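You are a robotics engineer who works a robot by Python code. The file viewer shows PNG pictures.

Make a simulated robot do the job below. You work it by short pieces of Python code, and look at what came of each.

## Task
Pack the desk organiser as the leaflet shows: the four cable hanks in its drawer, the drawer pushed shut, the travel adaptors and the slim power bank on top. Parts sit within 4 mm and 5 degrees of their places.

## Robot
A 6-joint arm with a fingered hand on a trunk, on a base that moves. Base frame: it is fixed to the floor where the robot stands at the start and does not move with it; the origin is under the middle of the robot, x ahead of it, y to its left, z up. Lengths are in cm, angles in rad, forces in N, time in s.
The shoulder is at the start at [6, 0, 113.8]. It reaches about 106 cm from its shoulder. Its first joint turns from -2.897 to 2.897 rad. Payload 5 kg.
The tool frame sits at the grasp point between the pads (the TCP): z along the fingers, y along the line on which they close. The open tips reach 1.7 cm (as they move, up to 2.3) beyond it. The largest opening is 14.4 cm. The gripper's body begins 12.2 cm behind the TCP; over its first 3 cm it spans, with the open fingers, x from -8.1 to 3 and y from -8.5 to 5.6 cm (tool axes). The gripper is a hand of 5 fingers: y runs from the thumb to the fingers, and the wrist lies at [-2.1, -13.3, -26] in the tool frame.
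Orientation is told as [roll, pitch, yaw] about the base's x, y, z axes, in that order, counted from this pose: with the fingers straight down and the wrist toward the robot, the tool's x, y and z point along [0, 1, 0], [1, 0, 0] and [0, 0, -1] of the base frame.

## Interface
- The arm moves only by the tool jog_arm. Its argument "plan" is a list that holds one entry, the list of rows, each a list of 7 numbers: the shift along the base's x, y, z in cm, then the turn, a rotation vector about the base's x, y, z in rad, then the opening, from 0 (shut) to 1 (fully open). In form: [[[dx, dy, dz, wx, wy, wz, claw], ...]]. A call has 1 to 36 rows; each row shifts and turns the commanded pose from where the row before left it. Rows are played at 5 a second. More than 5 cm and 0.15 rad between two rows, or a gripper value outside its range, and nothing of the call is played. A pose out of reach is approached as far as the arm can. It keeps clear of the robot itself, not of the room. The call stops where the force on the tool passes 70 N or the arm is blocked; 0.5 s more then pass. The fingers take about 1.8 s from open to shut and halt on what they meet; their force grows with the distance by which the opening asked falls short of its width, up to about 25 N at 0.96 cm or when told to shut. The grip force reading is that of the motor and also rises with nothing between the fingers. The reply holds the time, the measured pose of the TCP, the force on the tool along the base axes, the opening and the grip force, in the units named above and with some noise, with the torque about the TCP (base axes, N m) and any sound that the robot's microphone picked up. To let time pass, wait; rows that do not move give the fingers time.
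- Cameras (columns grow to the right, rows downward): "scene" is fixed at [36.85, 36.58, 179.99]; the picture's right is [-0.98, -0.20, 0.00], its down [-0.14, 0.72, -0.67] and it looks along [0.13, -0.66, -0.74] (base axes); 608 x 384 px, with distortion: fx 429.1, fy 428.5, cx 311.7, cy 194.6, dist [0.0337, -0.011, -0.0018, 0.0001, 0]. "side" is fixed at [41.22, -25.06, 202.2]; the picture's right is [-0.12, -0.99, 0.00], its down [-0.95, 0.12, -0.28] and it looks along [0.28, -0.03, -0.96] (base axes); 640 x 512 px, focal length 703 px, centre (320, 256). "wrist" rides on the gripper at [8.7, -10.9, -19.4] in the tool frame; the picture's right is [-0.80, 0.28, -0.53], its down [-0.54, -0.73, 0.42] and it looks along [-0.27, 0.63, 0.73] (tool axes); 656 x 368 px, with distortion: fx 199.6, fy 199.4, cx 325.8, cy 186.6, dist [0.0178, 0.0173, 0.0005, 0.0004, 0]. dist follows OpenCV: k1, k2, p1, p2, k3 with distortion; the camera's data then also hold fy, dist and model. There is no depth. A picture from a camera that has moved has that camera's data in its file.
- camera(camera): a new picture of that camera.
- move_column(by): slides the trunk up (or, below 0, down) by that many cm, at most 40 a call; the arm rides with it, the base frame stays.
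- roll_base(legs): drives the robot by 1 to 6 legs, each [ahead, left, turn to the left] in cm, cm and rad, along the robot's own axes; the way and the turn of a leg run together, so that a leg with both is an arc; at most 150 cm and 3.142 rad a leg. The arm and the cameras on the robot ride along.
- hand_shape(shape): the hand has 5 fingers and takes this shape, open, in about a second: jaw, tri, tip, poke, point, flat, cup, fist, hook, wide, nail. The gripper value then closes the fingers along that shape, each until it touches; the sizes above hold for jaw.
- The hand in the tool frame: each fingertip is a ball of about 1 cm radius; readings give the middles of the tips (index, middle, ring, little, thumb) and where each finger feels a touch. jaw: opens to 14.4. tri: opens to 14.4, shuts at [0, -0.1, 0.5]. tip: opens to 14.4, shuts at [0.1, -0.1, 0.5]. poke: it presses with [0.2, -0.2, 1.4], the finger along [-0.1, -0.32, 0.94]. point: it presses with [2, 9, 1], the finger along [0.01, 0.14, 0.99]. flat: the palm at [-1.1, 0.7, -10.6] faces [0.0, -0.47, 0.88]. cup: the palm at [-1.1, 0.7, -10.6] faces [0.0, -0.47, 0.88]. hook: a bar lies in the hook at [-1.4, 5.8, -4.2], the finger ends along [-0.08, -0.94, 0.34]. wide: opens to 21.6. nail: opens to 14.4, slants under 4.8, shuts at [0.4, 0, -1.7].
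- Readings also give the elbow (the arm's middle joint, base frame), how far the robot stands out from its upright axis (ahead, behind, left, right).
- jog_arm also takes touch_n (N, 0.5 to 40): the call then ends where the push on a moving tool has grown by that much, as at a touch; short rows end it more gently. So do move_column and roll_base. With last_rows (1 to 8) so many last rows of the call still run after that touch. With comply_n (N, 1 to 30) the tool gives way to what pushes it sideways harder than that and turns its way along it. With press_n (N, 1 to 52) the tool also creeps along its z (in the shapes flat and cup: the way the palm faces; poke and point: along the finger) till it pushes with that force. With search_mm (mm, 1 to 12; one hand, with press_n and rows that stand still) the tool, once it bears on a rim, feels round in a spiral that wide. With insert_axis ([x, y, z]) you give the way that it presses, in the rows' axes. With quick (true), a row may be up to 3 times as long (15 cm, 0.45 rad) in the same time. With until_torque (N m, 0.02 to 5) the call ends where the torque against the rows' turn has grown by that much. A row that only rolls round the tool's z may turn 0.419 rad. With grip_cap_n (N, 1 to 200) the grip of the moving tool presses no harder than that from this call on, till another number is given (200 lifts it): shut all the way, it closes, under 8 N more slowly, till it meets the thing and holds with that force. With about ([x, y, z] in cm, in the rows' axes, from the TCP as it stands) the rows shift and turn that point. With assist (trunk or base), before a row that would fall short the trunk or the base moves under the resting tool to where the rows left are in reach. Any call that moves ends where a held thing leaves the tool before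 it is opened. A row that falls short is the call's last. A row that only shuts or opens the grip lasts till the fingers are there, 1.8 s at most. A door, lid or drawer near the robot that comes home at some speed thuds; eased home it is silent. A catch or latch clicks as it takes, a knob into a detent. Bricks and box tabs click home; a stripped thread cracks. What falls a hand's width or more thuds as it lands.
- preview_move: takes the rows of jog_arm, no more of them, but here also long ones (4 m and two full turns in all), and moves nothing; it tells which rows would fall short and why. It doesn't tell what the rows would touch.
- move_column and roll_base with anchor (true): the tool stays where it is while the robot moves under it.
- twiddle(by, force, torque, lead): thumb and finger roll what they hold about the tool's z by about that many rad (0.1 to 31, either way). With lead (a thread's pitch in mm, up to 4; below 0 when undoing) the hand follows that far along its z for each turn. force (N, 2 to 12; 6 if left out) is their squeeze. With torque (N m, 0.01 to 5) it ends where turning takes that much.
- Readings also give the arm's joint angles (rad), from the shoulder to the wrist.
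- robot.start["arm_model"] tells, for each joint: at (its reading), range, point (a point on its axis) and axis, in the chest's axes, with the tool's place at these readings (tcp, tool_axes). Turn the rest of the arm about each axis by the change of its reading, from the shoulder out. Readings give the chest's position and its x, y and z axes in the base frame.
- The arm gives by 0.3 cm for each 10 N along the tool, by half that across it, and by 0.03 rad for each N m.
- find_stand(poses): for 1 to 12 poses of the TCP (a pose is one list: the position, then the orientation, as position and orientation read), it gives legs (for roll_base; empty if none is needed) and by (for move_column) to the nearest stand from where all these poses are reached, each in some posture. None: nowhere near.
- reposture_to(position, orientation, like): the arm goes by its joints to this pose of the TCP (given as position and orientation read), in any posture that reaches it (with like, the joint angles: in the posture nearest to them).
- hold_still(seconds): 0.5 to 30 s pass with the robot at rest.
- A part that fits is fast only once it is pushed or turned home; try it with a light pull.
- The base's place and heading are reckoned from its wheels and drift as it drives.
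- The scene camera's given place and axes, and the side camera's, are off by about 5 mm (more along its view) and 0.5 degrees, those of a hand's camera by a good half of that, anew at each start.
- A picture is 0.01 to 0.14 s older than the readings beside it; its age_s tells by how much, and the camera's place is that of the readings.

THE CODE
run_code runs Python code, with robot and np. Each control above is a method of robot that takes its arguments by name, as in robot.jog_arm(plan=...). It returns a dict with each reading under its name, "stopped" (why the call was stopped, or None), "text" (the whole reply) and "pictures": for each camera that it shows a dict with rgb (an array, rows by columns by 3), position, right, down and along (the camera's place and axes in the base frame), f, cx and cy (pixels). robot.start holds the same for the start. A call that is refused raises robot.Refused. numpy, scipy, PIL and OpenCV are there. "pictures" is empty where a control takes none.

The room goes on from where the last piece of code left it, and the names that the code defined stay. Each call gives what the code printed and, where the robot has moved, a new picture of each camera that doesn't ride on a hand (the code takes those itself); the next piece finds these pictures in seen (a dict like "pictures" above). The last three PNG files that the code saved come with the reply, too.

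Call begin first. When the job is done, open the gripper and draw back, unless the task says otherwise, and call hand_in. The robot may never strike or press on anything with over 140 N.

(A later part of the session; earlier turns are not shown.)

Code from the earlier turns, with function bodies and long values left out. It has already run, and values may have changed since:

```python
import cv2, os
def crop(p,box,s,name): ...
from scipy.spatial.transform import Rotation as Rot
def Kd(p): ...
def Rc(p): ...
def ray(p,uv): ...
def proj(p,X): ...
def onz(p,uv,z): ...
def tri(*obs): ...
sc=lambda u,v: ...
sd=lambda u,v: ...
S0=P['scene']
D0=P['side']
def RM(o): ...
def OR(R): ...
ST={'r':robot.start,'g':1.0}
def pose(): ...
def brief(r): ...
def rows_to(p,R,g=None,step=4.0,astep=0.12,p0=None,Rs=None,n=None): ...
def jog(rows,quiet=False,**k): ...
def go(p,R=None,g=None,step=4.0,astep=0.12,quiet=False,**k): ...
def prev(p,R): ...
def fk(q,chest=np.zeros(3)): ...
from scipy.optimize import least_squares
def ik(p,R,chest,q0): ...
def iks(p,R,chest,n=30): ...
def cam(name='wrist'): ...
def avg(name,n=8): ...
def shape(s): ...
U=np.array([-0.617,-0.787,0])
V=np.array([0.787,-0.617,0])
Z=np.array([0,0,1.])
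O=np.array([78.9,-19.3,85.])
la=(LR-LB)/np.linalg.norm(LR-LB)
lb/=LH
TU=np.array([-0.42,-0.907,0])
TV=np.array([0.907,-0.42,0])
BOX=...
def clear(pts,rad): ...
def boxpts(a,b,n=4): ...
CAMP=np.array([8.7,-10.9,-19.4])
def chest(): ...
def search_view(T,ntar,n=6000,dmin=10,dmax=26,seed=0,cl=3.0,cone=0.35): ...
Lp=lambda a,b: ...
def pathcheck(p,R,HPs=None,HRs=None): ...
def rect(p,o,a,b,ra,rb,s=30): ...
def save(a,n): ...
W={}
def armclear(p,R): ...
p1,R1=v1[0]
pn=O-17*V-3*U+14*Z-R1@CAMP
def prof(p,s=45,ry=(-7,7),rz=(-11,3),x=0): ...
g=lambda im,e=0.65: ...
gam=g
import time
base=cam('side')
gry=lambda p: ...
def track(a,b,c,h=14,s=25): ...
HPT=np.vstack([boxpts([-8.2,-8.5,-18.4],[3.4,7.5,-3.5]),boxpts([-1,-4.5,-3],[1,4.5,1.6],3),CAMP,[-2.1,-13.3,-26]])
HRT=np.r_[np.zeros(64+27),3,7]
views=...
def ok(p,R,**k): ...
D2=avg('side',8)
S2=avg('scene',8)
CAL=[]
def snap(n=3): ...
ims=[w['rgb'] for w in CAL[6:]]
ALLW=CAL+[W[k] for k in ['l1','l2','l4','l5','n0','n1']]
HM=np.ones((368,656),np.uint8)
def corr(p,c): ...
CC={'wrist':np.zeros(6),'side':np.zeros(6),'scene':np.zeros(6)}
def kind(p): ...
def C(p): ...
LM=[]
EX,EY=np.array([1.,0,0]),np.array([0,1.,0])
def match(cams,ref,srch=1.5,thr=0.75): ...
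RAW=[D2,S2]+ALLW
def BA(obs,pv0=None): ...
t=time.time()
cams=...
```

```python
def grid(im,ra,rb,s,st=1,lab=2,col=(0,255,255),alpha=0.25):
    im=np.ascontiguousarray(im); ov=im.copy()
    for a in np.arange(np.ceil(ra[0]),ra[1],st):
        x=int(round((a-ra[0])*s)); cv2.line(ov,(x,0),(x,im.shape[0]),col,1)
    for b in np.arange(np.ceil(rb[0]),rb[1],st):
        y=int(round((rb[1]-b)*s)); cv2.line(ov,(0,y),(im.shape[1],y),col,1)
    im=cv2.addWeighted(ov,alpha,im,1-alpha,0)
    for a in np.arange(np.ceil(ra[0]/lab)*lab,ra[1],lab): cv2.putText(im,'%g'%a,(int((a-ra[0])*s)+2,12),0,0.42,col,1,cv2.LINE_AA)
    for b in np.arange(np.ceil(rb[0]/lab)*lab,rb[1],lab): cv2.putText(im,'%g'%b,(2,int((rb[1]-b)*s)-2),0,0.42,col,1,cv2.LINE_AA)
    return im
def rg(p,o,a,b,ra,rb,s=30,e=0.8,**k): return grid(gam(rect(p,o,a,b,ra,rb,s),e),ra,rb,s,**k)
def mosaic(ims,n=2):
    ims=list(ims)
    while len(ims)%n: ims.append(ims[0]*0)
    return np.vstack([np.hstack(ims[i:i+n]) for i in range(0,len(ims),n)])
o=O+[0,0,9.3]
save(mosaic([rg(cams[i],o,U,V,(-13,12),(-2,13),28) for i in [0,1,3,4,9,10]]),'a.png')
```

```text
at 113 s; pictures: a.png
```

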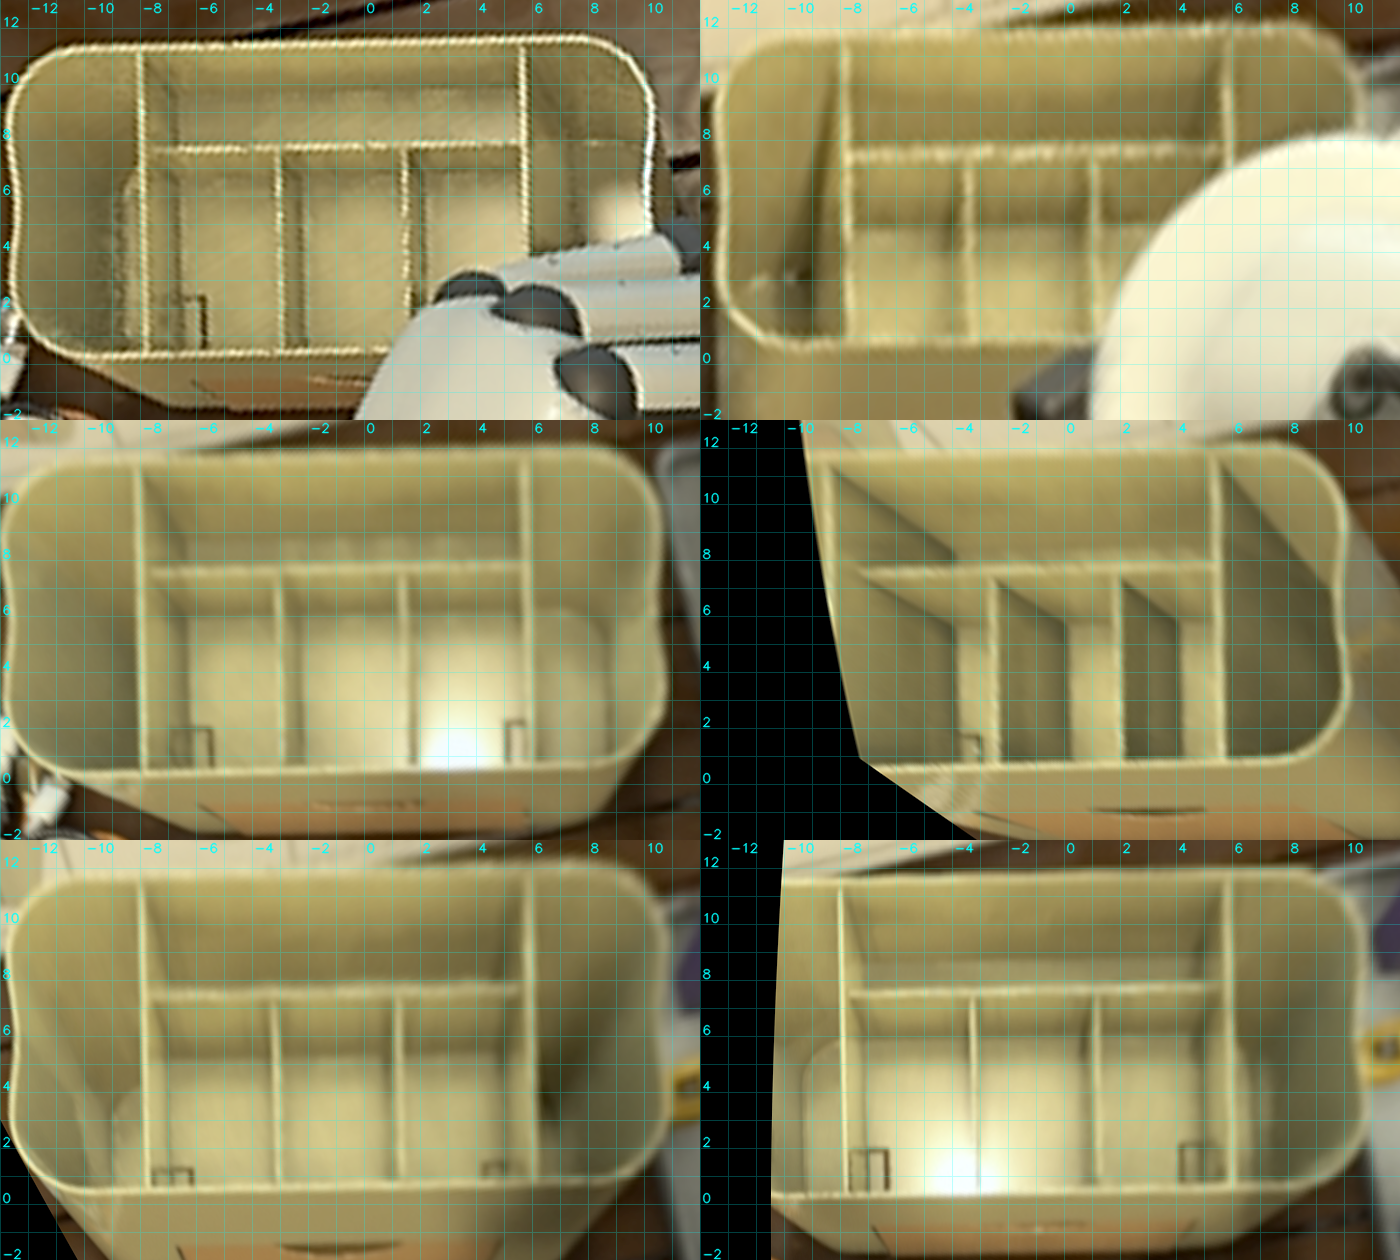

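```python
from scipy.ndimage import map_coordinates, gaussian_filter1d, gaussian_filter
def frame(x,y,yaw):
    V_=np.array([np.cos(yaw),np.sin(yaw),0]);U_=np.array([np.sin(yaw),-np.cos(yaw),0]); return np.array([x,y,0.]),U_,V_
def org_lines(x):
    o,U_,V_=frame(*x[:3]); zr,w,D,vc,zc,w2,z2=x[3:10]
    P_=lambda u,v,z:o+u*U_+v*V_+z*Z
    return [(P_(-8,0,zr),P_(8,0,zr)),(P_(-8,D,zr),P_(8,D,zr)),(P_(-w,.8,zr),P_(-w,D-.8,zr)),(P_(w,.8,zr),P_(w,D-.8,zr)),
            (P_(-6,vc,zc),P_(6,vc,zc)),(P_(-w2,1.2,z2),P_(-w2,vc-.7,z2)),(P_(w2,1.2,z2),P_(w2,vc-.7,z2))]
def measure(p,segs,mode='ridge',rng=3.0,n=12,thr=4,mask=None):
    G=p['rgb'].astype(np.float32); out=[]; H_,W_=G.shape[:2]
    for k,(a,b) in enumerate(segs):
        md=mode[k] if isinstance(mode,list) else mode
        for t in np.linspace(0.03,0.97,n):
            X=a+(b-a)*t
            if (X-p['position'])@p['along']<2: continue
            uv,u2=proj(p,[X,X+(b-a)*0.02]); d=(u2-uv)/np.linalg.norm(u2-uv); nn=np.array([-d[1],d[0]])
            if not(6<uv[0]<W_-6 and 6<uv[1]<H_-6): continue
            if kind(p)=='wrist' and not (HM if mask is None else mask)[int(uv[1]),int(uv[0])]: continue
            s=np.arange(-rng-3,rng+3.01,0.1)
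            pts=uv[None,None]+s[:,None,None]*nn+np.arange(-2,2.1,1)[None,:,None]*d
            pr=np.stack([map_coordinates(G[...,c],[pts[...,1],pts[...,0]],order=1).mean(1) for c in range(3)],1)
            if md=='ridge': f=-gaussian_filter1d(pr.mean(1),9,order=2)*100
            elif md=='dark': f=gaussian_filter1d(pr.mean(1),9,order=2)*100
            else: f=np.linalg.norm(gaussian_filter1d(pr,7,axis=0,order=1),axis=1)*10
            f=f[30:-30]; i=f.argmax()
            if i in(0,len(f)-1) or f[i]<thr: continue
            out.append((k,t,uv+nn*s[30+i],nn))
    return out
def fitlines(fun,x0,cs,free=None,mode='ridge',rngs=(3,1.5,1.2),verbose=True,prior=None,**k):
    x=np.array(x0,float); free=list(range(len(x))) if free is None else list(free)
    for rg_ in rngs:
        segs=fun(x); ms=[measure(p,segs,mode,rg_,**k) for p in cs]
        def f(y,split=False):
            xx=x.copy();xx[free]=y; sg=fun(xx); res=[]
            for p,m in zip(cs,ms):
                if not m: res.append(np.zeros(0)); continue
                X=np.array([sg[k_][0]+(sg[k_][1]-sg[k_][0])*t for k_,t,_,_ in m])
                res.append(((proj(p,X)-np.array([q[2] for q in m]))*np.array([q[3] for q in m])).sum(1))
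            if split: return res
            if prior is not None: res.append(((xx-np.array(x0))/np.array(prior))[free]*0.3)
            return np.concatenate(res)
        s=least_squares(f,x[free],loss='cauchy',f_scale=0.3); x[free]=s.x
    if verbose: print('fit',np.round(x,3).tolist(),[(len(r_),round(float(np.median(np.abs(r_))),2)) for r_ in f(s.x,True) if len(r_)])
    return x
o0=O-1.0*U+0.55*V
D0c,S0c=C(D0),C(S0)
xo=fitlines(org_lines,[o0[0],o0[1],np.arctan2(V[1],V[0])+0.02,94.45,6.85,11.0,7.1,93.6,2.25,93.6],[D0c,S0c]+[cams[i] for i in [2,3,4,5,8,9,10,11,12,17]],rngs=(2.5,1.5,1.2))
print(fitlines(org_lines,xo,[D0c],free=[0,1,2]))
def draw(p,segs,box=None,s=3,col=(255,0,255),e=0.8):
    im=gam(p['rgb'],e); box=box or (0,0,im.shape[1],im.shape[0])
    im=cv2.resize(im[box[1]:box[3],box[0]:box[2]],None,fx=s,fy=s,interpolation=cv2.INTER_CUBIC)
    for a,b in segs:
        X=np.linspace(a,b,10)
        if ((X-p['position'])@p['along']).min()<1: continue
        uv=(proj(p,X)-box[:2]+0.5)*s-0.5
        cv2.polylines(im,[np.round(uv*16).astype(np.int32)],False,col,1,cv2.LINE_AA,4)
    return im
save(draw(cams[10],org_lines(xo),(0,100,330,300),4),'a.png')
```

```text
fit [79.769, -18.878, -0.644, 94.731, 6.8, 10.942, 7.435, 94.004, 2.266, 93.657] [(84, 0.11), (82, 0.2), (82, 0.11), (84, 0.11), (66, 0.18), (82, 0.21), (67, 0.29), (84, 0.2), (82, 0.41), (12, 0.99), (11, 0.67), (29, 0.02)]
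fit [79.731, -18.851, -0.644, 94.731, 6.8, 10.942, 7.435, 94.004, 2.266, 93.657] [(84, 0.1)]
[ 79.73 -18.85  -0.64  94.73   6.8   10.94   7.43  94.     2.27  93.66]
at 113 s; pictures: a.png
```

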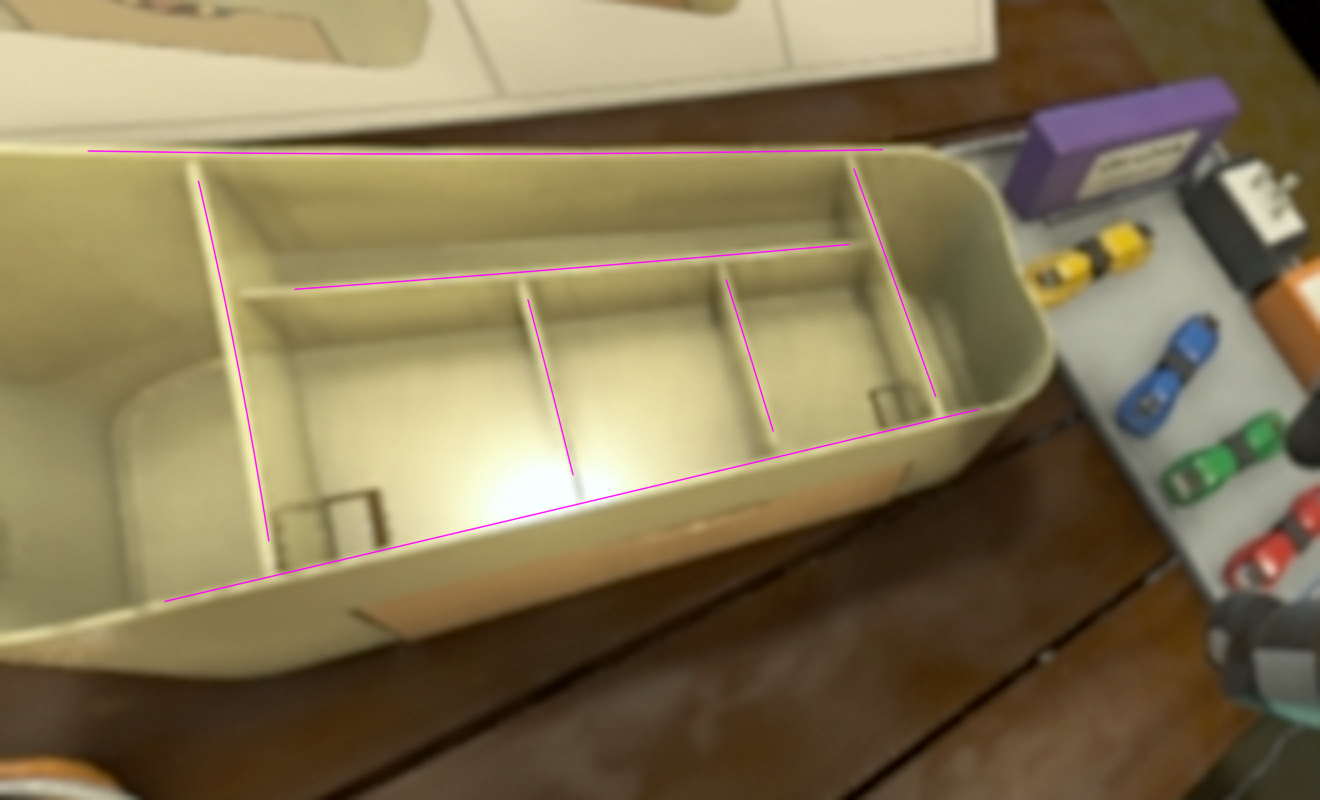

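```python
O,U,V=frame(*xo[:3])
save(mosaic([rg(cams[18],O+0.1*V,U,Z,(-4,10),(84,96),48,e=0.6),rg(cams[9],O+0.1*V,U,Z,(-7,7),(84,96),48,e=0.6)]),'a.png')
TO=np.array([59.04,-33.11,0]); 
save(mosaic([rg(p,TO+87*Z,TU,TV,(-7,15),(-5,26),21) for p in [D0c,cams[12],cams[4],cams[5]]]),'b.png')
```

```text
at 113 s; pictures: a.png, b.png
```

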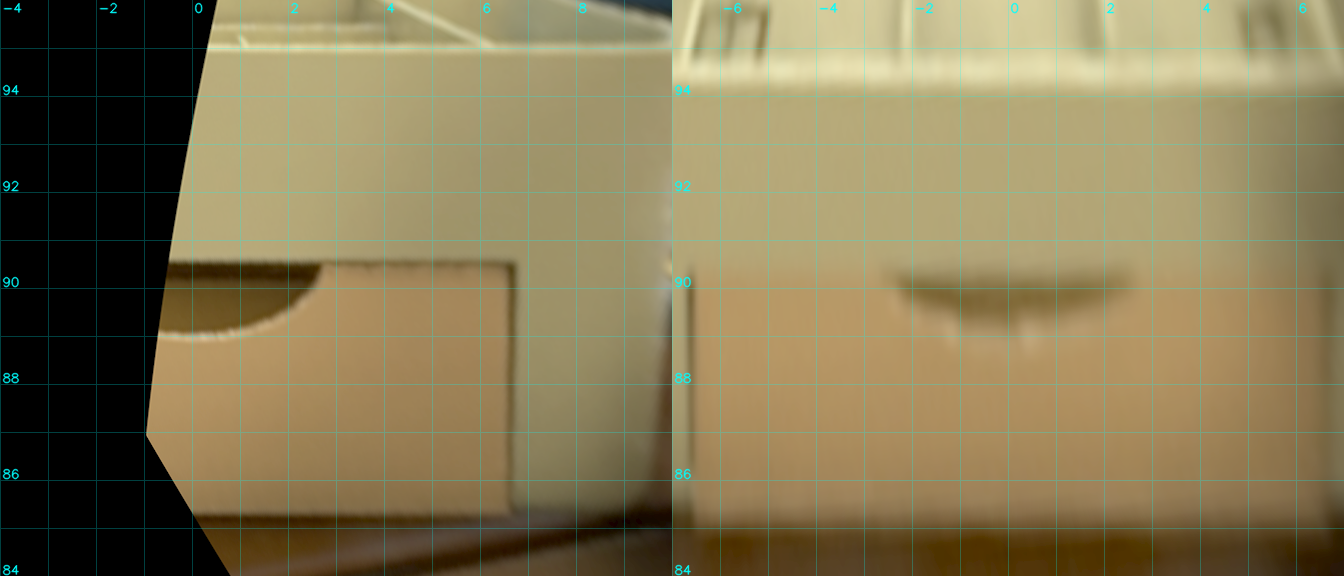

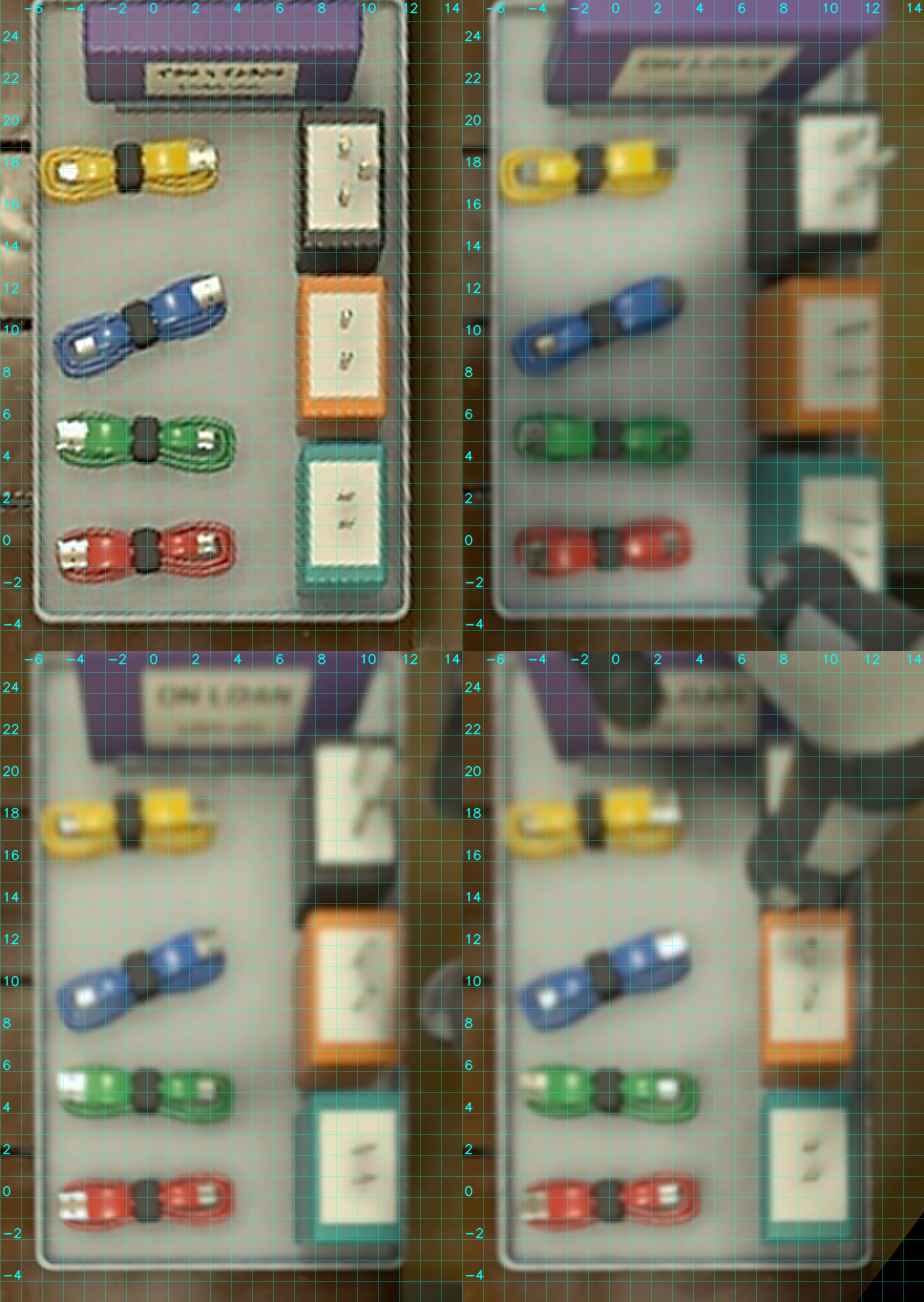

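```python
YAW=xo[2]
def fine(p,R,tol=0.06,atol=0.006,n=4,quiet=False,**k):
    p=np.array(p,float)
    for i in range(n):
        p0,Rs=pose(); d=p-p0; w=Rot.from_matrix(R@Rs.T).as_rotvec()
        if np.linalg.norm(d)<tol and np.linalg.norm(w)<atol: break
        if np.linalg.norm(w)<atol*0.7: w=w*0
        r=jog([[*d,*w,ST['g']],[0,0,0,0,0,0,ST['g']]],quiet=True,**k)
        if r['stopped']: break
    if not quiet: brief(ST['r']); print('   err',pose()[0]-p,Rot.from_matrix(pose()[1]@R.T).as_rotvec().round(3).tolist(),'it',i)
def tips():
    p,R=pose(); return p+np.array(ST['r']['fingertips'])@R.T
def loc(X): X=np.array(X); return np.stack([(X-O)@U,(X-O)@V,X[...,2]],-1)
def wl(u,v,z): return O+u*U+v*V+z*Z
Rk=RM([0,0,YAW])
assert ok(wl(0,-8,104),Rk); go(wl(0,-8,104),Rk,step=3,astep=0.09)
r=shape('poke'); robot.hold_still(seconds=1)
go(wl(0,-9,89),Rk,step=2.5); fine(wl(0,-9,88.5),Rk)
print(loc(tips()))
r=jog([[0,0,-0.15,0,0,0,1.0]]*20,touch_n=2.0); print(r['text']); print(loc(tips()))
r=robot.hold_still(seconds=1); ST['r']=r; brief(r); print(loc(tips()))
w=snap(); crop(w,(100,60,480,368),3,'a.png')
```

```text
pos [ 73.17 -14.02 104.03] ori [-0.005, -0.002, -0.642] F [0.2, 0.4, -0.3] T [0.03, 0.0, 0.01] w 4.25 gf 0.1 stop None
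pos [ 72.74 -13.45  88.98] ori [0.0, -0.003, -0.643] F [0.0, 0.5, -0.1] T [0.04, -0.02, 0.03] w 0.0 gf 0.0 stop None
pos [ 72.61 -13.53  88.46] ori [0.0, -0.003, -0.643] F [-0.6, -0.4, -0.2] T [-0.01, 0.04, -0.01] w 0.0 gf 0.1 stop None
   err [ 0.04 -0.05 -0.04] [-0.002, -0.002, 0.001] it 3
[[ -0.57  -9.96  88.5 ]
 [  1.32  -9.49  95.19]
 [  3.5   -9.96  96.44]
 [  5.31 -10.09  97.31]
 [ -2.43  -7.88  94.05]]
pos [ 72.57 -13.6   86.19] ori [0.0, -0.003, -0.643] F [0.4, -1.1, 0.0] T [0.0, -0.02, 0.0] w 0.0 gf 0.0 stop stopped in row 17: the force on the tool changed by as much as was asked; the commanded pose now lies on the row's line, as far along as the tool got
clock: 126.9
position: [72.57, -13.6, 86.19]
orientation: [0.0, -0.003, -0.643]
ft_force: [0.4, -1.1, 0.0]
wrist_torque: [0.0, -0.02, 0.0]
width: 0.0
grip_force: 0.0
shape: poke
fingertips: [[0.41, -0.93, 0.13], [-1.3, -0.53, -6.73], [-3.48, -1.0, -7.98], [-5.29, -1.13, -8.85], [2.45, 1.07, -5.59]]
joint angles: [0.106, 0.398, 0.0, 2.18, -1.703, 0.365, 1.969]
elbow: [35.27, -4.91, 144.84]
joints allow a turn about the tool's z of: [3.316, -0.175]
trunk travel left (down, up): [-54.7, 4.3]
robot x, y, heading: [11.98, -2.66, 0.0]
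stands out: [66.6, 31.9, 31.9, 31.9]
chest position: [12.31, -2.95, 113.74]
chest axes: [[1.0, 0.0022, -0.001], [-0.0022, 1.0, -0.0002], [0.001, 0.0002, 1.0]]
stopped in row 17: the force on the tool changed by as much as was asked; the commanded pose now lies on the row's line, as far along as the tool got
[[ -0.31  -9.86  86.06]
 [  1.4   -9.48  92.92]
 [  3.58  -9.95  94.17]
 [  5.39 -10.08  95.04]
 [ -2.35  -7.87  91.78]]
pos [ 72.58 -13.6   86.17] ori [0.0, -0.003, -0.643] F [0.3, -0.4, -0.6] T [0.02, -0.02, -0.01] w 0.0 gf 0.1 stop None
[[ -0.37  -9.87  86.16]
 [  1.39  -9.47  92.9 ]
 [  3.57  -9.94  94.15]
 [  5.38 -10.07  95.02]
 [ -2.36  -7.87  91.76]]
at 129 s; pictures: scene, side, a.png
```

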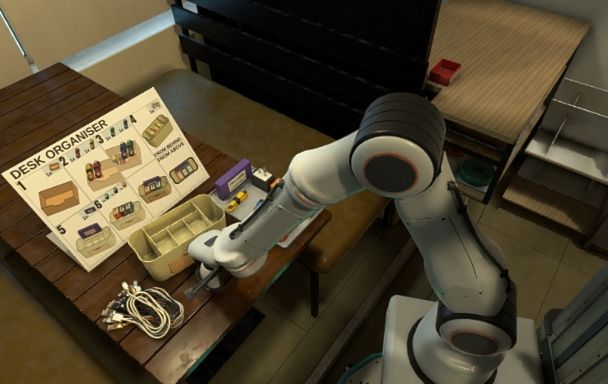

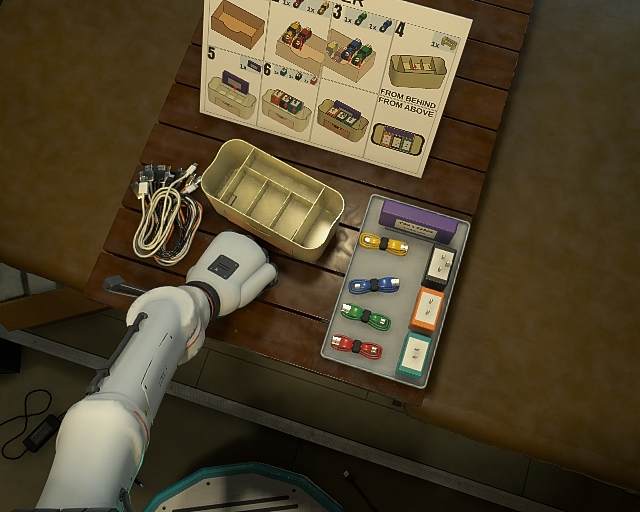

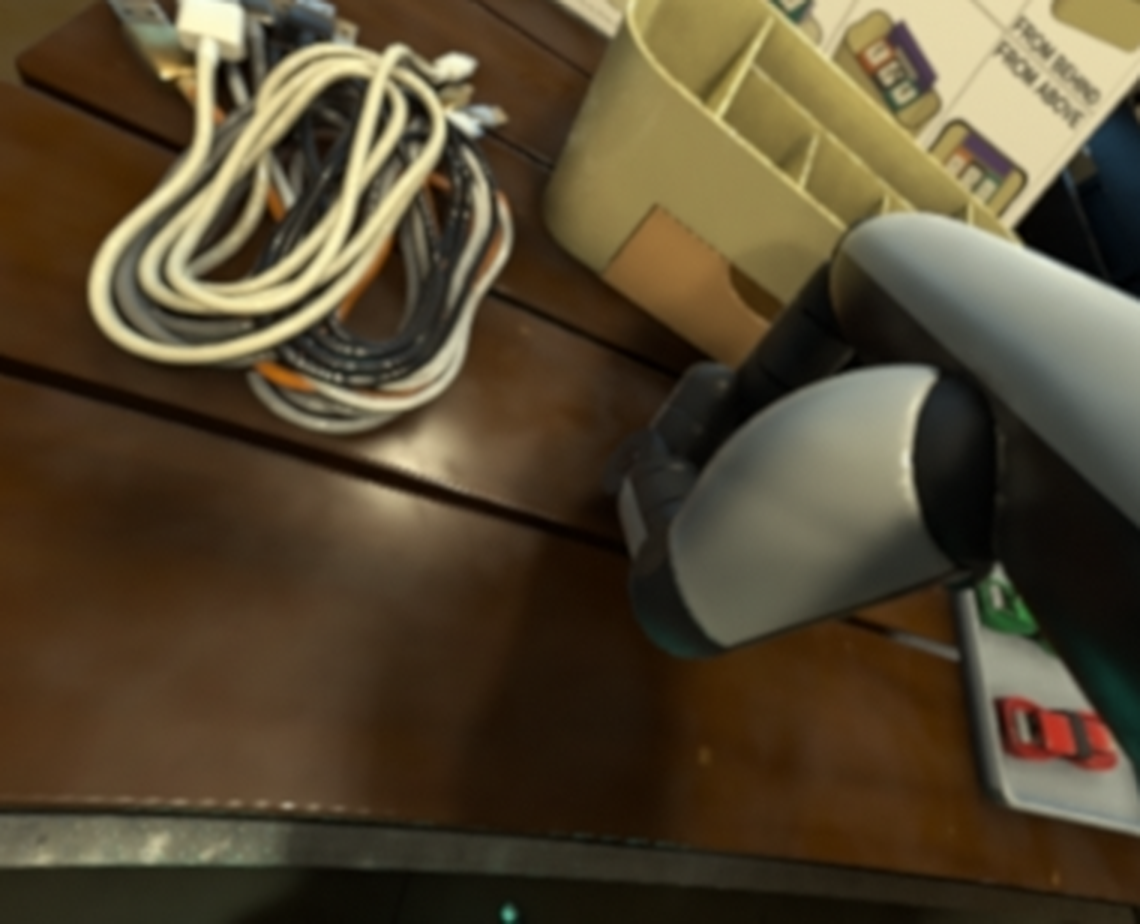

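```python
go(wl(0,-12,97),Rk,step=2.5)
go(wl(2,-16,97),Rk,step=2.5)
r=shape('point'); r=robot.hold_still(seconds=2); ST['r']=r; print(r['fingertips'])
def tip_to(X,R,i=0,**k):
    t=np.array(ST['r']['fingertips'][i]); return np.array(X)-R@t
go(tip_to(wl(0,-3,92),Rk),Rk,step=2); r=robot.hold_still(seconds=1); ST['r']=r
fine(tip_to(wl(0,-2.2,91.9),Rk),Rk); print(loc(tips())[0],ST['r']['fingertips'][0])
w=snap(); crop(w,(100,60,480,368),3,'a.png')
```

```text
pos [ 69.95 -11.43  97.  ] ori [0.0, -0.003, -0.644] F [-0.4, -0.3, -1.0] T [-0.01, 0.01, 0.01] w 0.0 gf 0.0 stop None
pos [ 66.   -10.98  96.97] ori [-0.004, 0.005, -0.646] F [-0.3, 0.1, 0.9] T [0.01, 0.02, 0.01] w 0.0 gf 0.1 stop None
[[1.86, 8.3, 0.34], [-1.36, -1.07, -8.22], [-3.52, -1.42, -8.87], [-5.33, -1.39, -9.53], [2.61, 4.35, -3.74]]
pos [ 69.49 -13.58  92.28] ori [0.0, 0.003, -0.643] F [-0.8, -0.2, 0.2] T [-0.01, -0.02, 0.02] w 0.0 gf 0.1 stop None
pos [ 70.27 -14.07  92.29] ori [0.001, 0.0, -0.644] F [-1.5, 0.7, 0.1] T [0.02, 0.0, 0.01] w 0.0 gf 0.0 stop None
   err [ 0.02 -0.01  0.05] [0.001, -0.001, -0.0] it 3
[-0.   -2.18 91.95] [1.86, 8.3, 0.34]
at 140 s; pictures: scene, side, a.png
```

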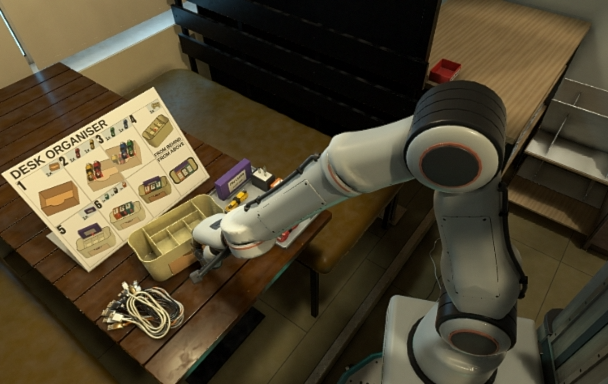

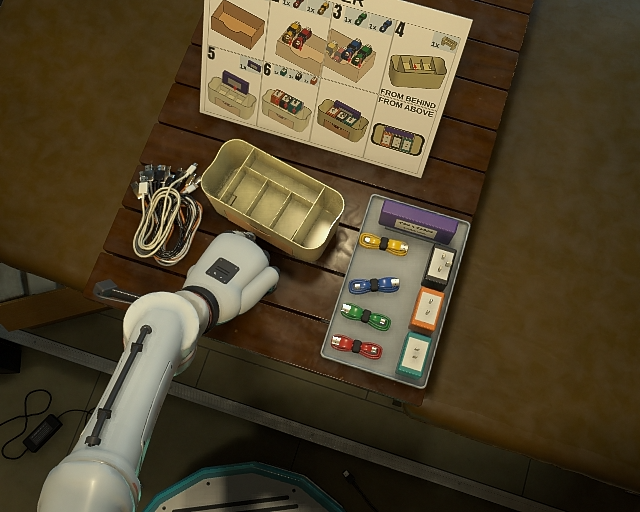

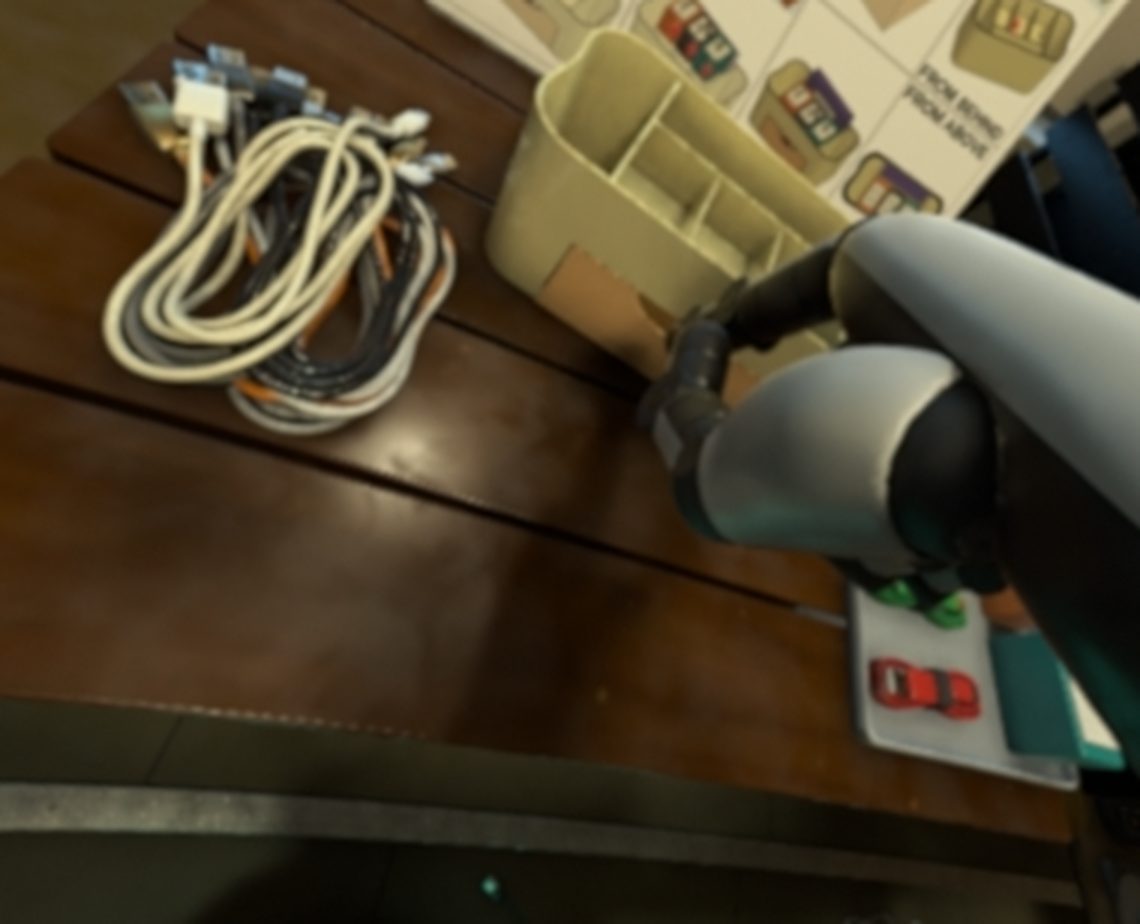

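```python
def step(d,n,g=None,**k):
    d=np.array(d,float)/n; return jog([[*d,0,0,0,ST['g'] if g is None else g]]*n,**k)
def hold(s=1.0,quiet=False):
    r=robot.hold_still(seconds=s); ST['r']=r
    if not quiet: brief(r)
    return r
r=step(V*2.1,14,touch_n=6); r=hold(); print(loc(tips())[0],r['fingertips'][0]); print([l for l in r['text'].split('\n') if 'touch' in l or 'sound' in l])
w=snap(); crop(w,(200,60,420,220),5,'a.png')
d=C(avg('side',3)); x=fitlines(org_lines,xo,[d],free=[0,1,2],rngs=(8,3,1.5)); print(loc([x[0],x[1],0]))
save(draw(d,org_lines(x),(180,120,380,300),5),'b.png')
```

```text
pos [ 72.06 -15.37  92.18] ori [0.001, 0.0, -0.644] F [0.1, -0.7, 0.7] T [0.04, 0.01, 0.0] w 13.62 gf 0.2 stop None
pos [ 72.05 -15.37  92.18] ori [0.001, 0.0, -0.644] F [-0.1, -0.4, 0.0] T [0.0, -0.03, -0.02] w 13.62 gf 0.0 stop None
[-0.16  0.61 92.17] [1.99, 8.89, 0.01]
[]
fit [79.582, -18.768, -0.632, 94.731, 6.8, 10.942, 7.435, 94.004, 2.266, 93.657] [(50, 0.1)]
[ 0.02 -0.22  0.  ]
at 146 s; pictures: scene, side, a.png, b.png
```

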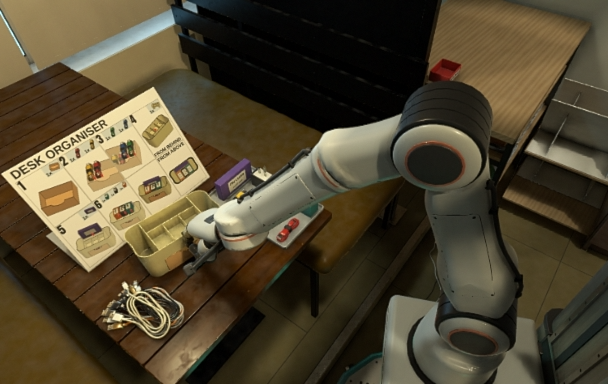

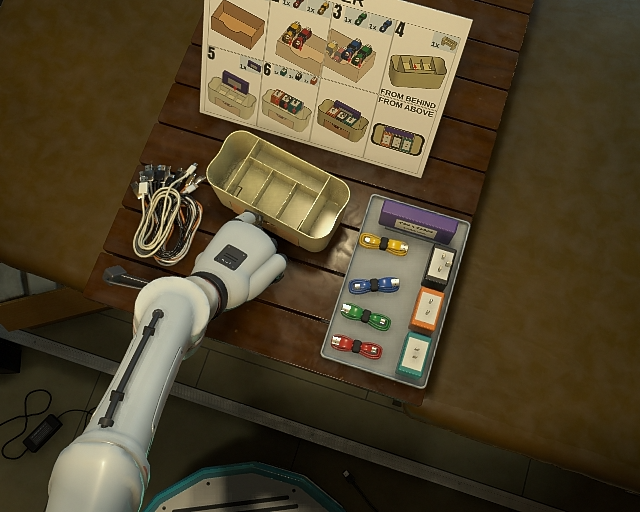

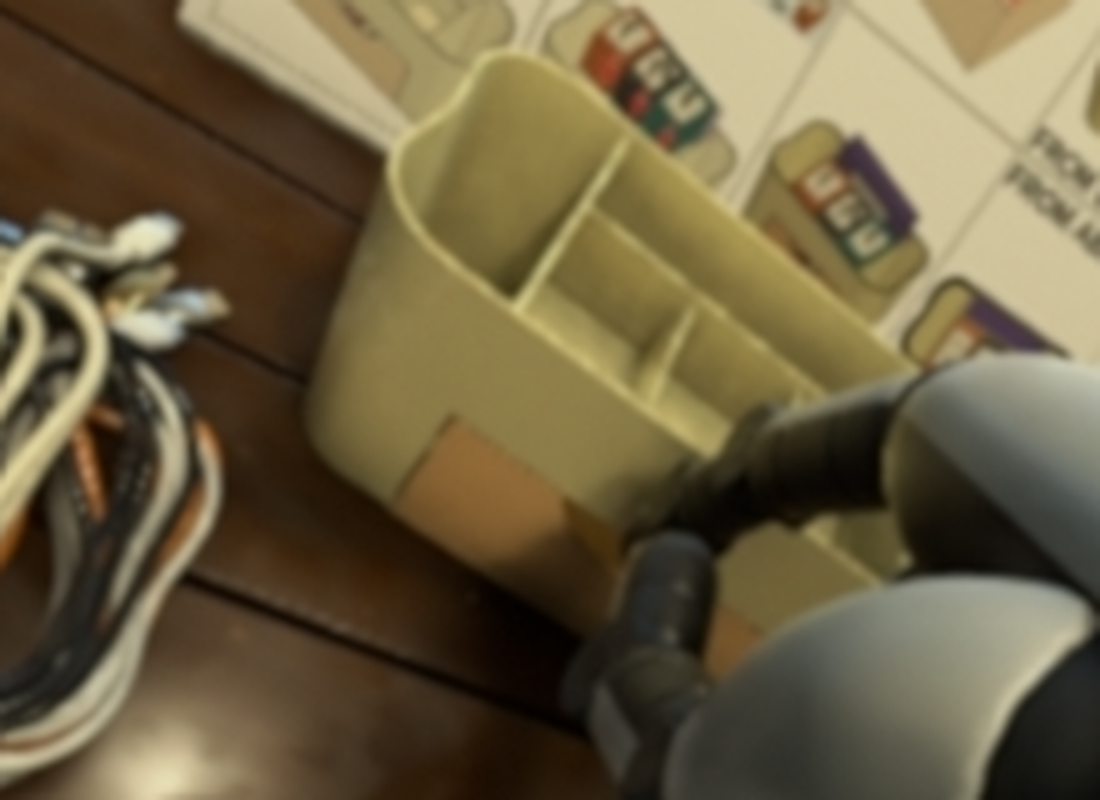

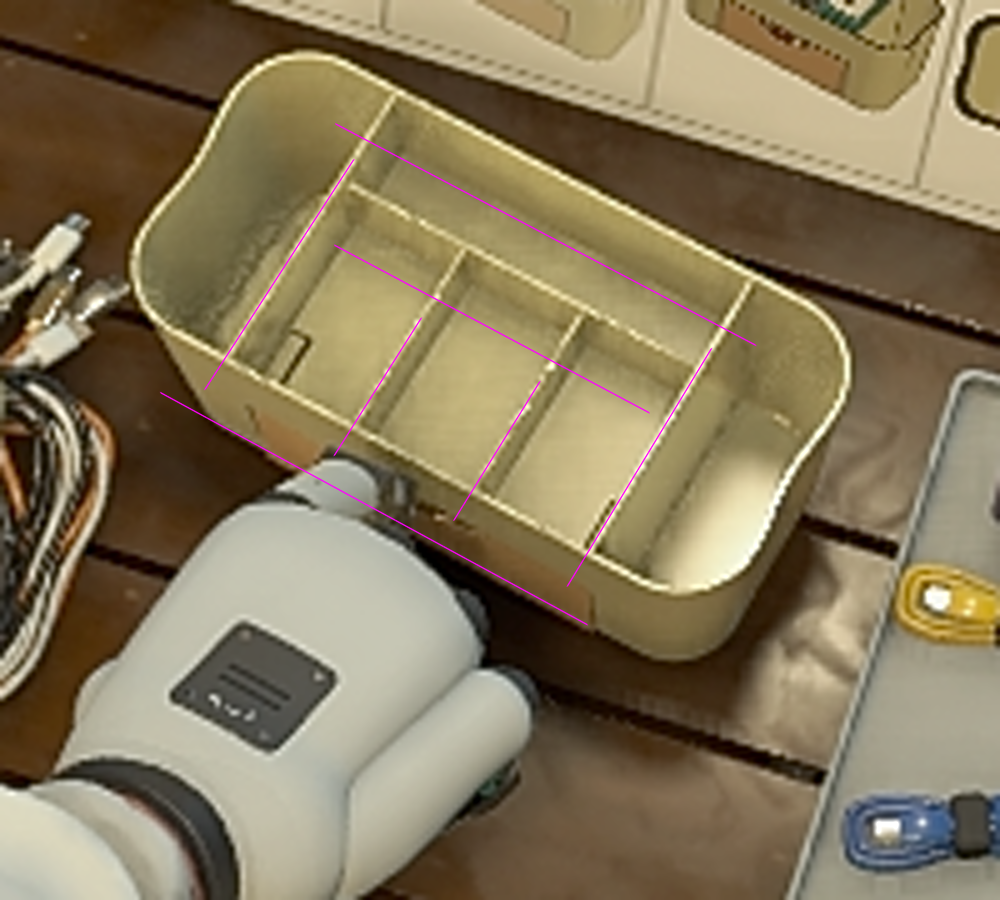

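```python
r=step(-V*3,4)
def prof2(p,c,s=110,h=3):
    R_=RM([1.575,-0.006,-1.771]);P_=np.array([61.96,-28.03,157.84])
    return rg(C(p),P_+R_@np.array(c),R_[:,1],-R_[:,2],(-h,h),(-h,h),s,e=0.55,lab=1)
save(mosaic([prof2(W['pn'],[0.37,2.4,-1.58]),prof2(W['pn'],[0.31,-2.57,-1.68]),prof2(W['pt'],[0.06,2.39,0.6]),prof2(base,[1.93,8.67,0.23])]),'a.png')
d=C(avg('side',3)); x0=xo.copy(); x0[:2]+=1.8*V[:2]; xo1=fitlines(org_lines,x0,[d],free=[0,1,2],rngs=(5,3,1.5)); print(loc([xo1[0],xo1[1],0]))
```

```text
pos [ 69.59 -13.58  92.22] ori [-0.001, -0.002, -0.646] F [-0.7, -0.1, 0.5] T [-0.02, 0.0, -0.03] w 13.62 gf 0.1 stop None
fit [81.247, -20.006, -0.629, 94.731, 6.8, 10.942, 7.435, 94.004, 2.266, 93.657] [(84, 0.1)]
[0.02 1.86 0.  ]
at 147 s; pictures: scene, side, a.png
```

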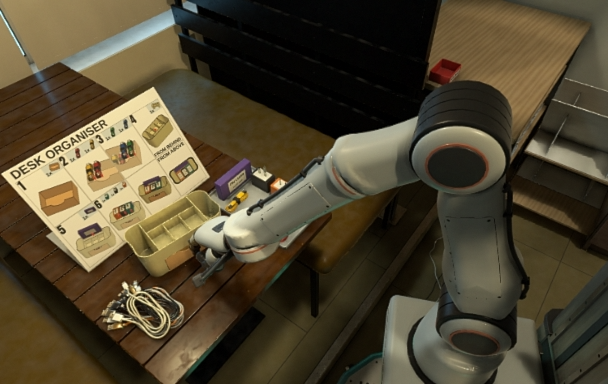

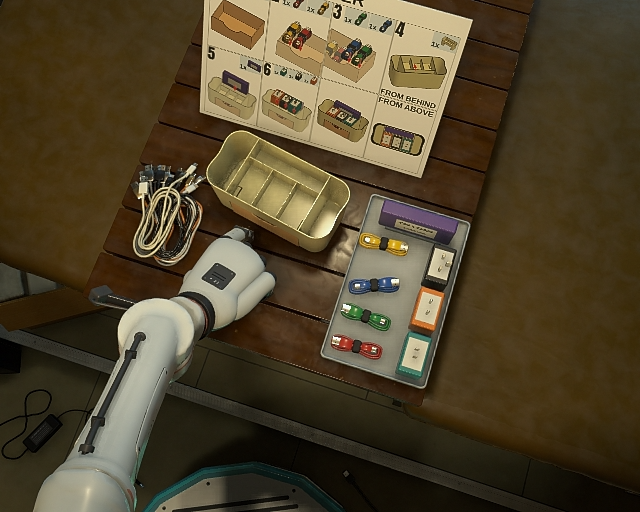

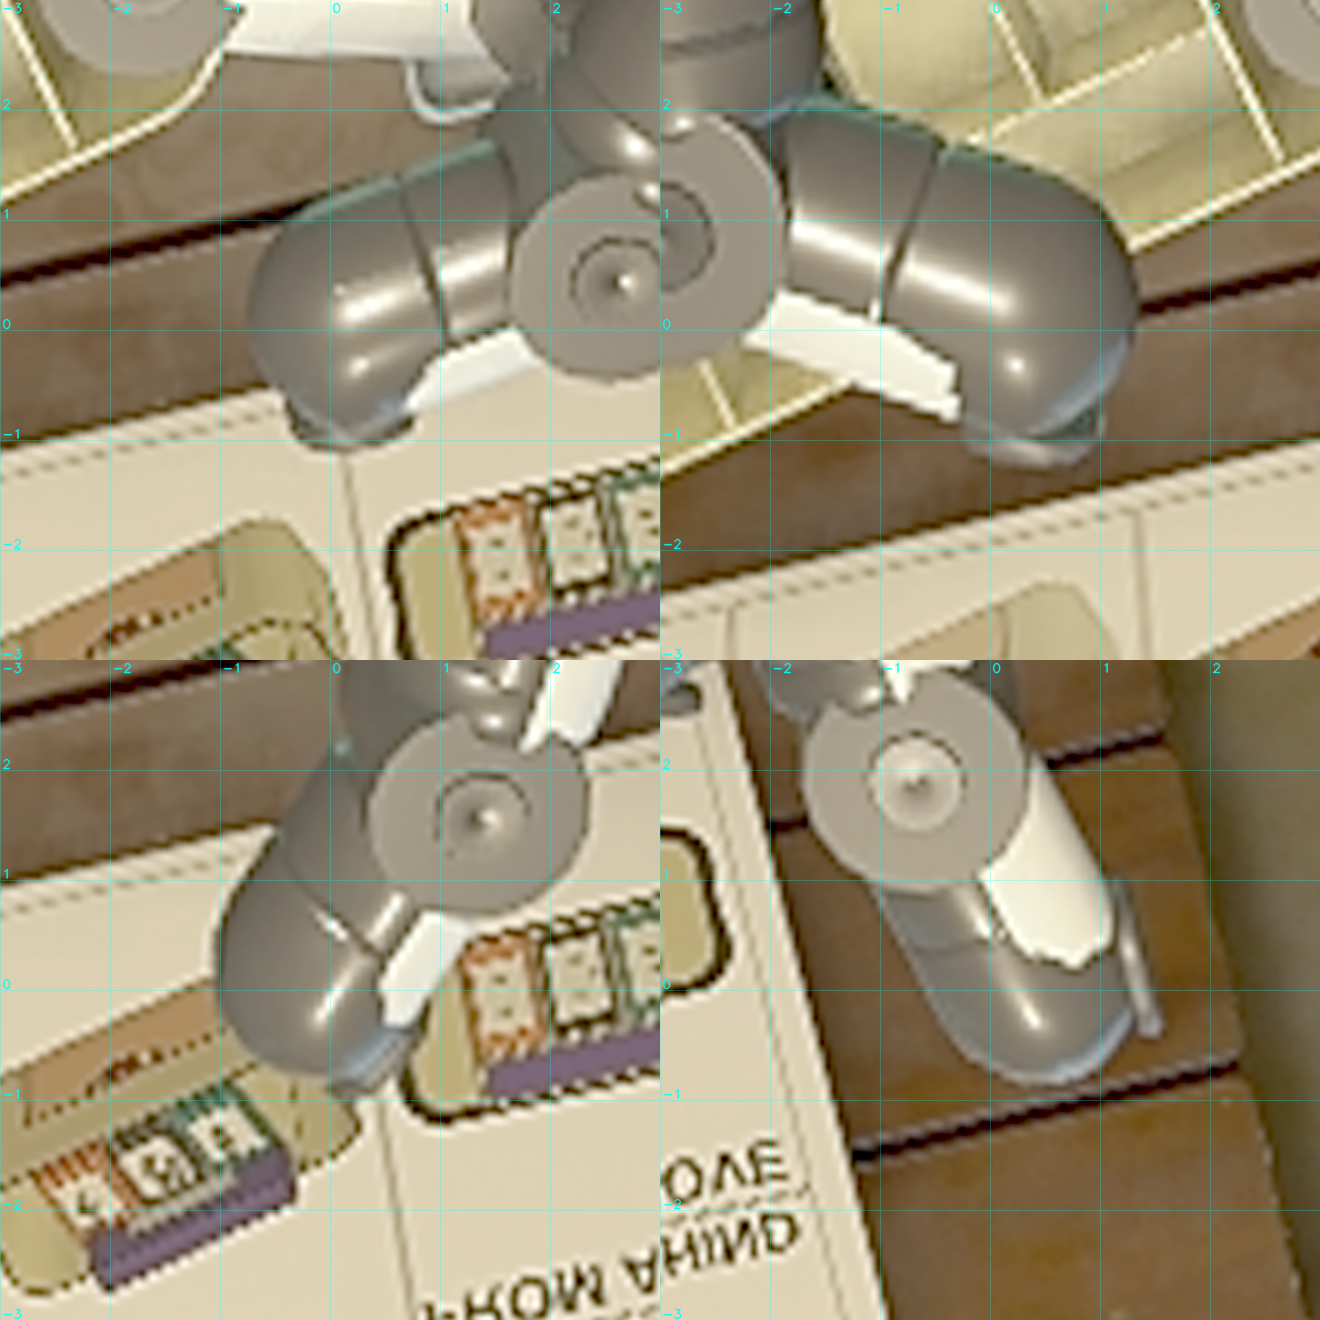

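```python
xo=xo1; O,U,V=frame(*xo[:3]); YAW=xo[2]
BOX[0]=(wl(0,5.45,90),np.array([U,V,Z]),np.array([11.5,5.55,4.8]))
ft=np.array([0,0.33,0.94]);ft/=np.linalg.norm(ft); dt=np.array([0,ft[2],-ft[1]])
def Rfinger(beta,phi,psi=0):
    Vh=Rot.from_rotvec(Z*psi).apply(V)
    f=Vh*np.cos(beta)-Z*np.sin(beta); up=Vh*np.sin(beta)+Z*np.cos(beta)
    d=Rot.from_rotvec(f*phi).apply(up)
    return np.array([f,d,np.cross(f,d)]).T@np.array([ft,dt,np.cross(ft,dt)])
HPP=np.array([[2,7.8,-1.8],[1.8,6.6,-5],[1.2,5.3,-11],[-1.2,5.3,-11],[-3.5,5,-11],[-6.5,4,-11],[-1.3,5,-5],[-3.6,4.5,-5.5],[-6,3.5,-6.5],[-1.3,1,-5],[-6,1,-6.5],[2.6,4.4,-3.8],[2.5,1.8,-3.2],[2.2,-1.5,-7.5],[1.5,-3.5,-12],[-2,-4,-18],[-5,0,-15],[-2,-7,-20],CAMP,[-2.1,-13.3,-26]])
HRP=np.array([1,1.1,1.4,1.4,1.4,1.6,1.1,1.1,1.1,1.1,1.1,1.1,1.2,1.4,2.2,3.8,2.5,3.8,3,7])
tt=np.array([1.99,8.89,0.01])
for phi in [90,120,150,180,-150,-120,-90]:
    R=Rfinger(0.45,np.radians(phi)); p=wl(0,-0.5,89.8)-R@tt
    print(phi,p,OR(R),clear(HPP@R.T+p,HRP))
    for q in iks(p,R,chest(),12):
        if q[1]>-1 and abs(q[0])<2:
            pts=fk(q,chest())[2]; print('     ',q,clear(np.vstack([np.linspace(pts[3],pts[5],8),pts[6]]),6.5).min().round(1))
```

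```text
90 [ 82.92 -10.86  89.29] [ 1.14  0.14 -1.89] [ 1.26 18.43 -0.05 28.4  19.57 15.64  0.58]
      [-0.24  0.77  0.    1.99  1.74 -1.22  1.34] 3.5
      [-0.24  0.77  0.    1.99 -2.07  1.22 -2.47] 3.5
120 [ 84.41 -12.1   93.31] [ 1.25  0.61 -2.09] [ 1.17 18.41  2.24 28.32 19.47 15.59 -1.34]
      [-0.2   0.65  0.    1.96  1.82 -1.01  1.56] 6.5
      [-0.2   0.65  0.    1.96 -1.86  1.01 -2.12] 6.5
150 [ 84.37 -14.97  96.73] [ 1.24  1.08 -2.32] [ 1.1  18.41  5.04 28.15 19.3  15.45  0.35]
      [-0.12  0.52  0.    1.99  1.81 -0.77  1.83] 10.6
      [-0.12  0.52  0.    1.99 -1.73  0.77 -1.72] 10.6
180 [ 82.81 -18.68  98.64] [0.   1.46 2.51] [ 1.08 18.44  5.09 27.61 19.11 15.25  3.77]
      [-0.01  0.41  0.    2.07  1.62 -0.52  2.26] 13.6
      [-0.01  0.41  0.    2.07 -1.79  0.52 -1.14] 13.6
-150 [ 80.14 -22.26  98.52] [-1.24  1.08  1.06] [ 1.1  18.49  5.03 22.32 17.19 14.22  6.05]
      [ 0.12  0.33  0.    2.18 -2.39  0.35 -0.07] 15.5
-120 [ 77.09 -24.73  96.41] [-1.25  0.61  0.83] [ 1.17 18.54  4.89 19.01 16.32 11.76  7.  ]
      [ 0.24  0.32  0.    2.3   0.26 -0.54 -1.87] 16.2
-90 [ 74.46 -25.44  92.88] [-1.14  0.14  0.64] [ 1.27 18.59  4.69 20.71 16.93  9.45  7.42]
      [0.32 0.41 0.   2.39 2.86 0.93 1.48] 12.7
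      [ 0.32  0.41  0.    2.39  0.21 -0.93 -1.16] 12.7
at 147 s; pictures: none, as the robot has not moved
```

```python
Rf=Rfinger(0.40,np.radians(-120))
go(wl(0,-16,106),Rk,step=3)
pf=wl(0,-8,101)-Rf@tt; print(pf)
print(pathcheck(pf,Rf,HPP,HRP))
print(robot.preview_move(plan=[rows_to(pf,Rf)])['text'])
```

```text
pos [ 68.28 -10.63 105.87] ori [-0.001, -0.002, -0.646] F [0.3, -0.9, 0.2] T [0.01, 0.02, -0.01] w 13.62 gf 0.1 stop None
[ 70.75 -20.13 107.6 ]
[11.1  29.89 16.   27.4  25.19 20.33 13.15]
every row is in reach
fingertips at the last pose, as now bent (base frame): [[74.8, -15.2, 101.1], [66.2, -13.9, 111.2], [66.8, -13.2, 113.2], [67.5, -12.3, 114.8], [69.6, -15.1, 104.0]]
at 148 s; pictures: scene, side
```

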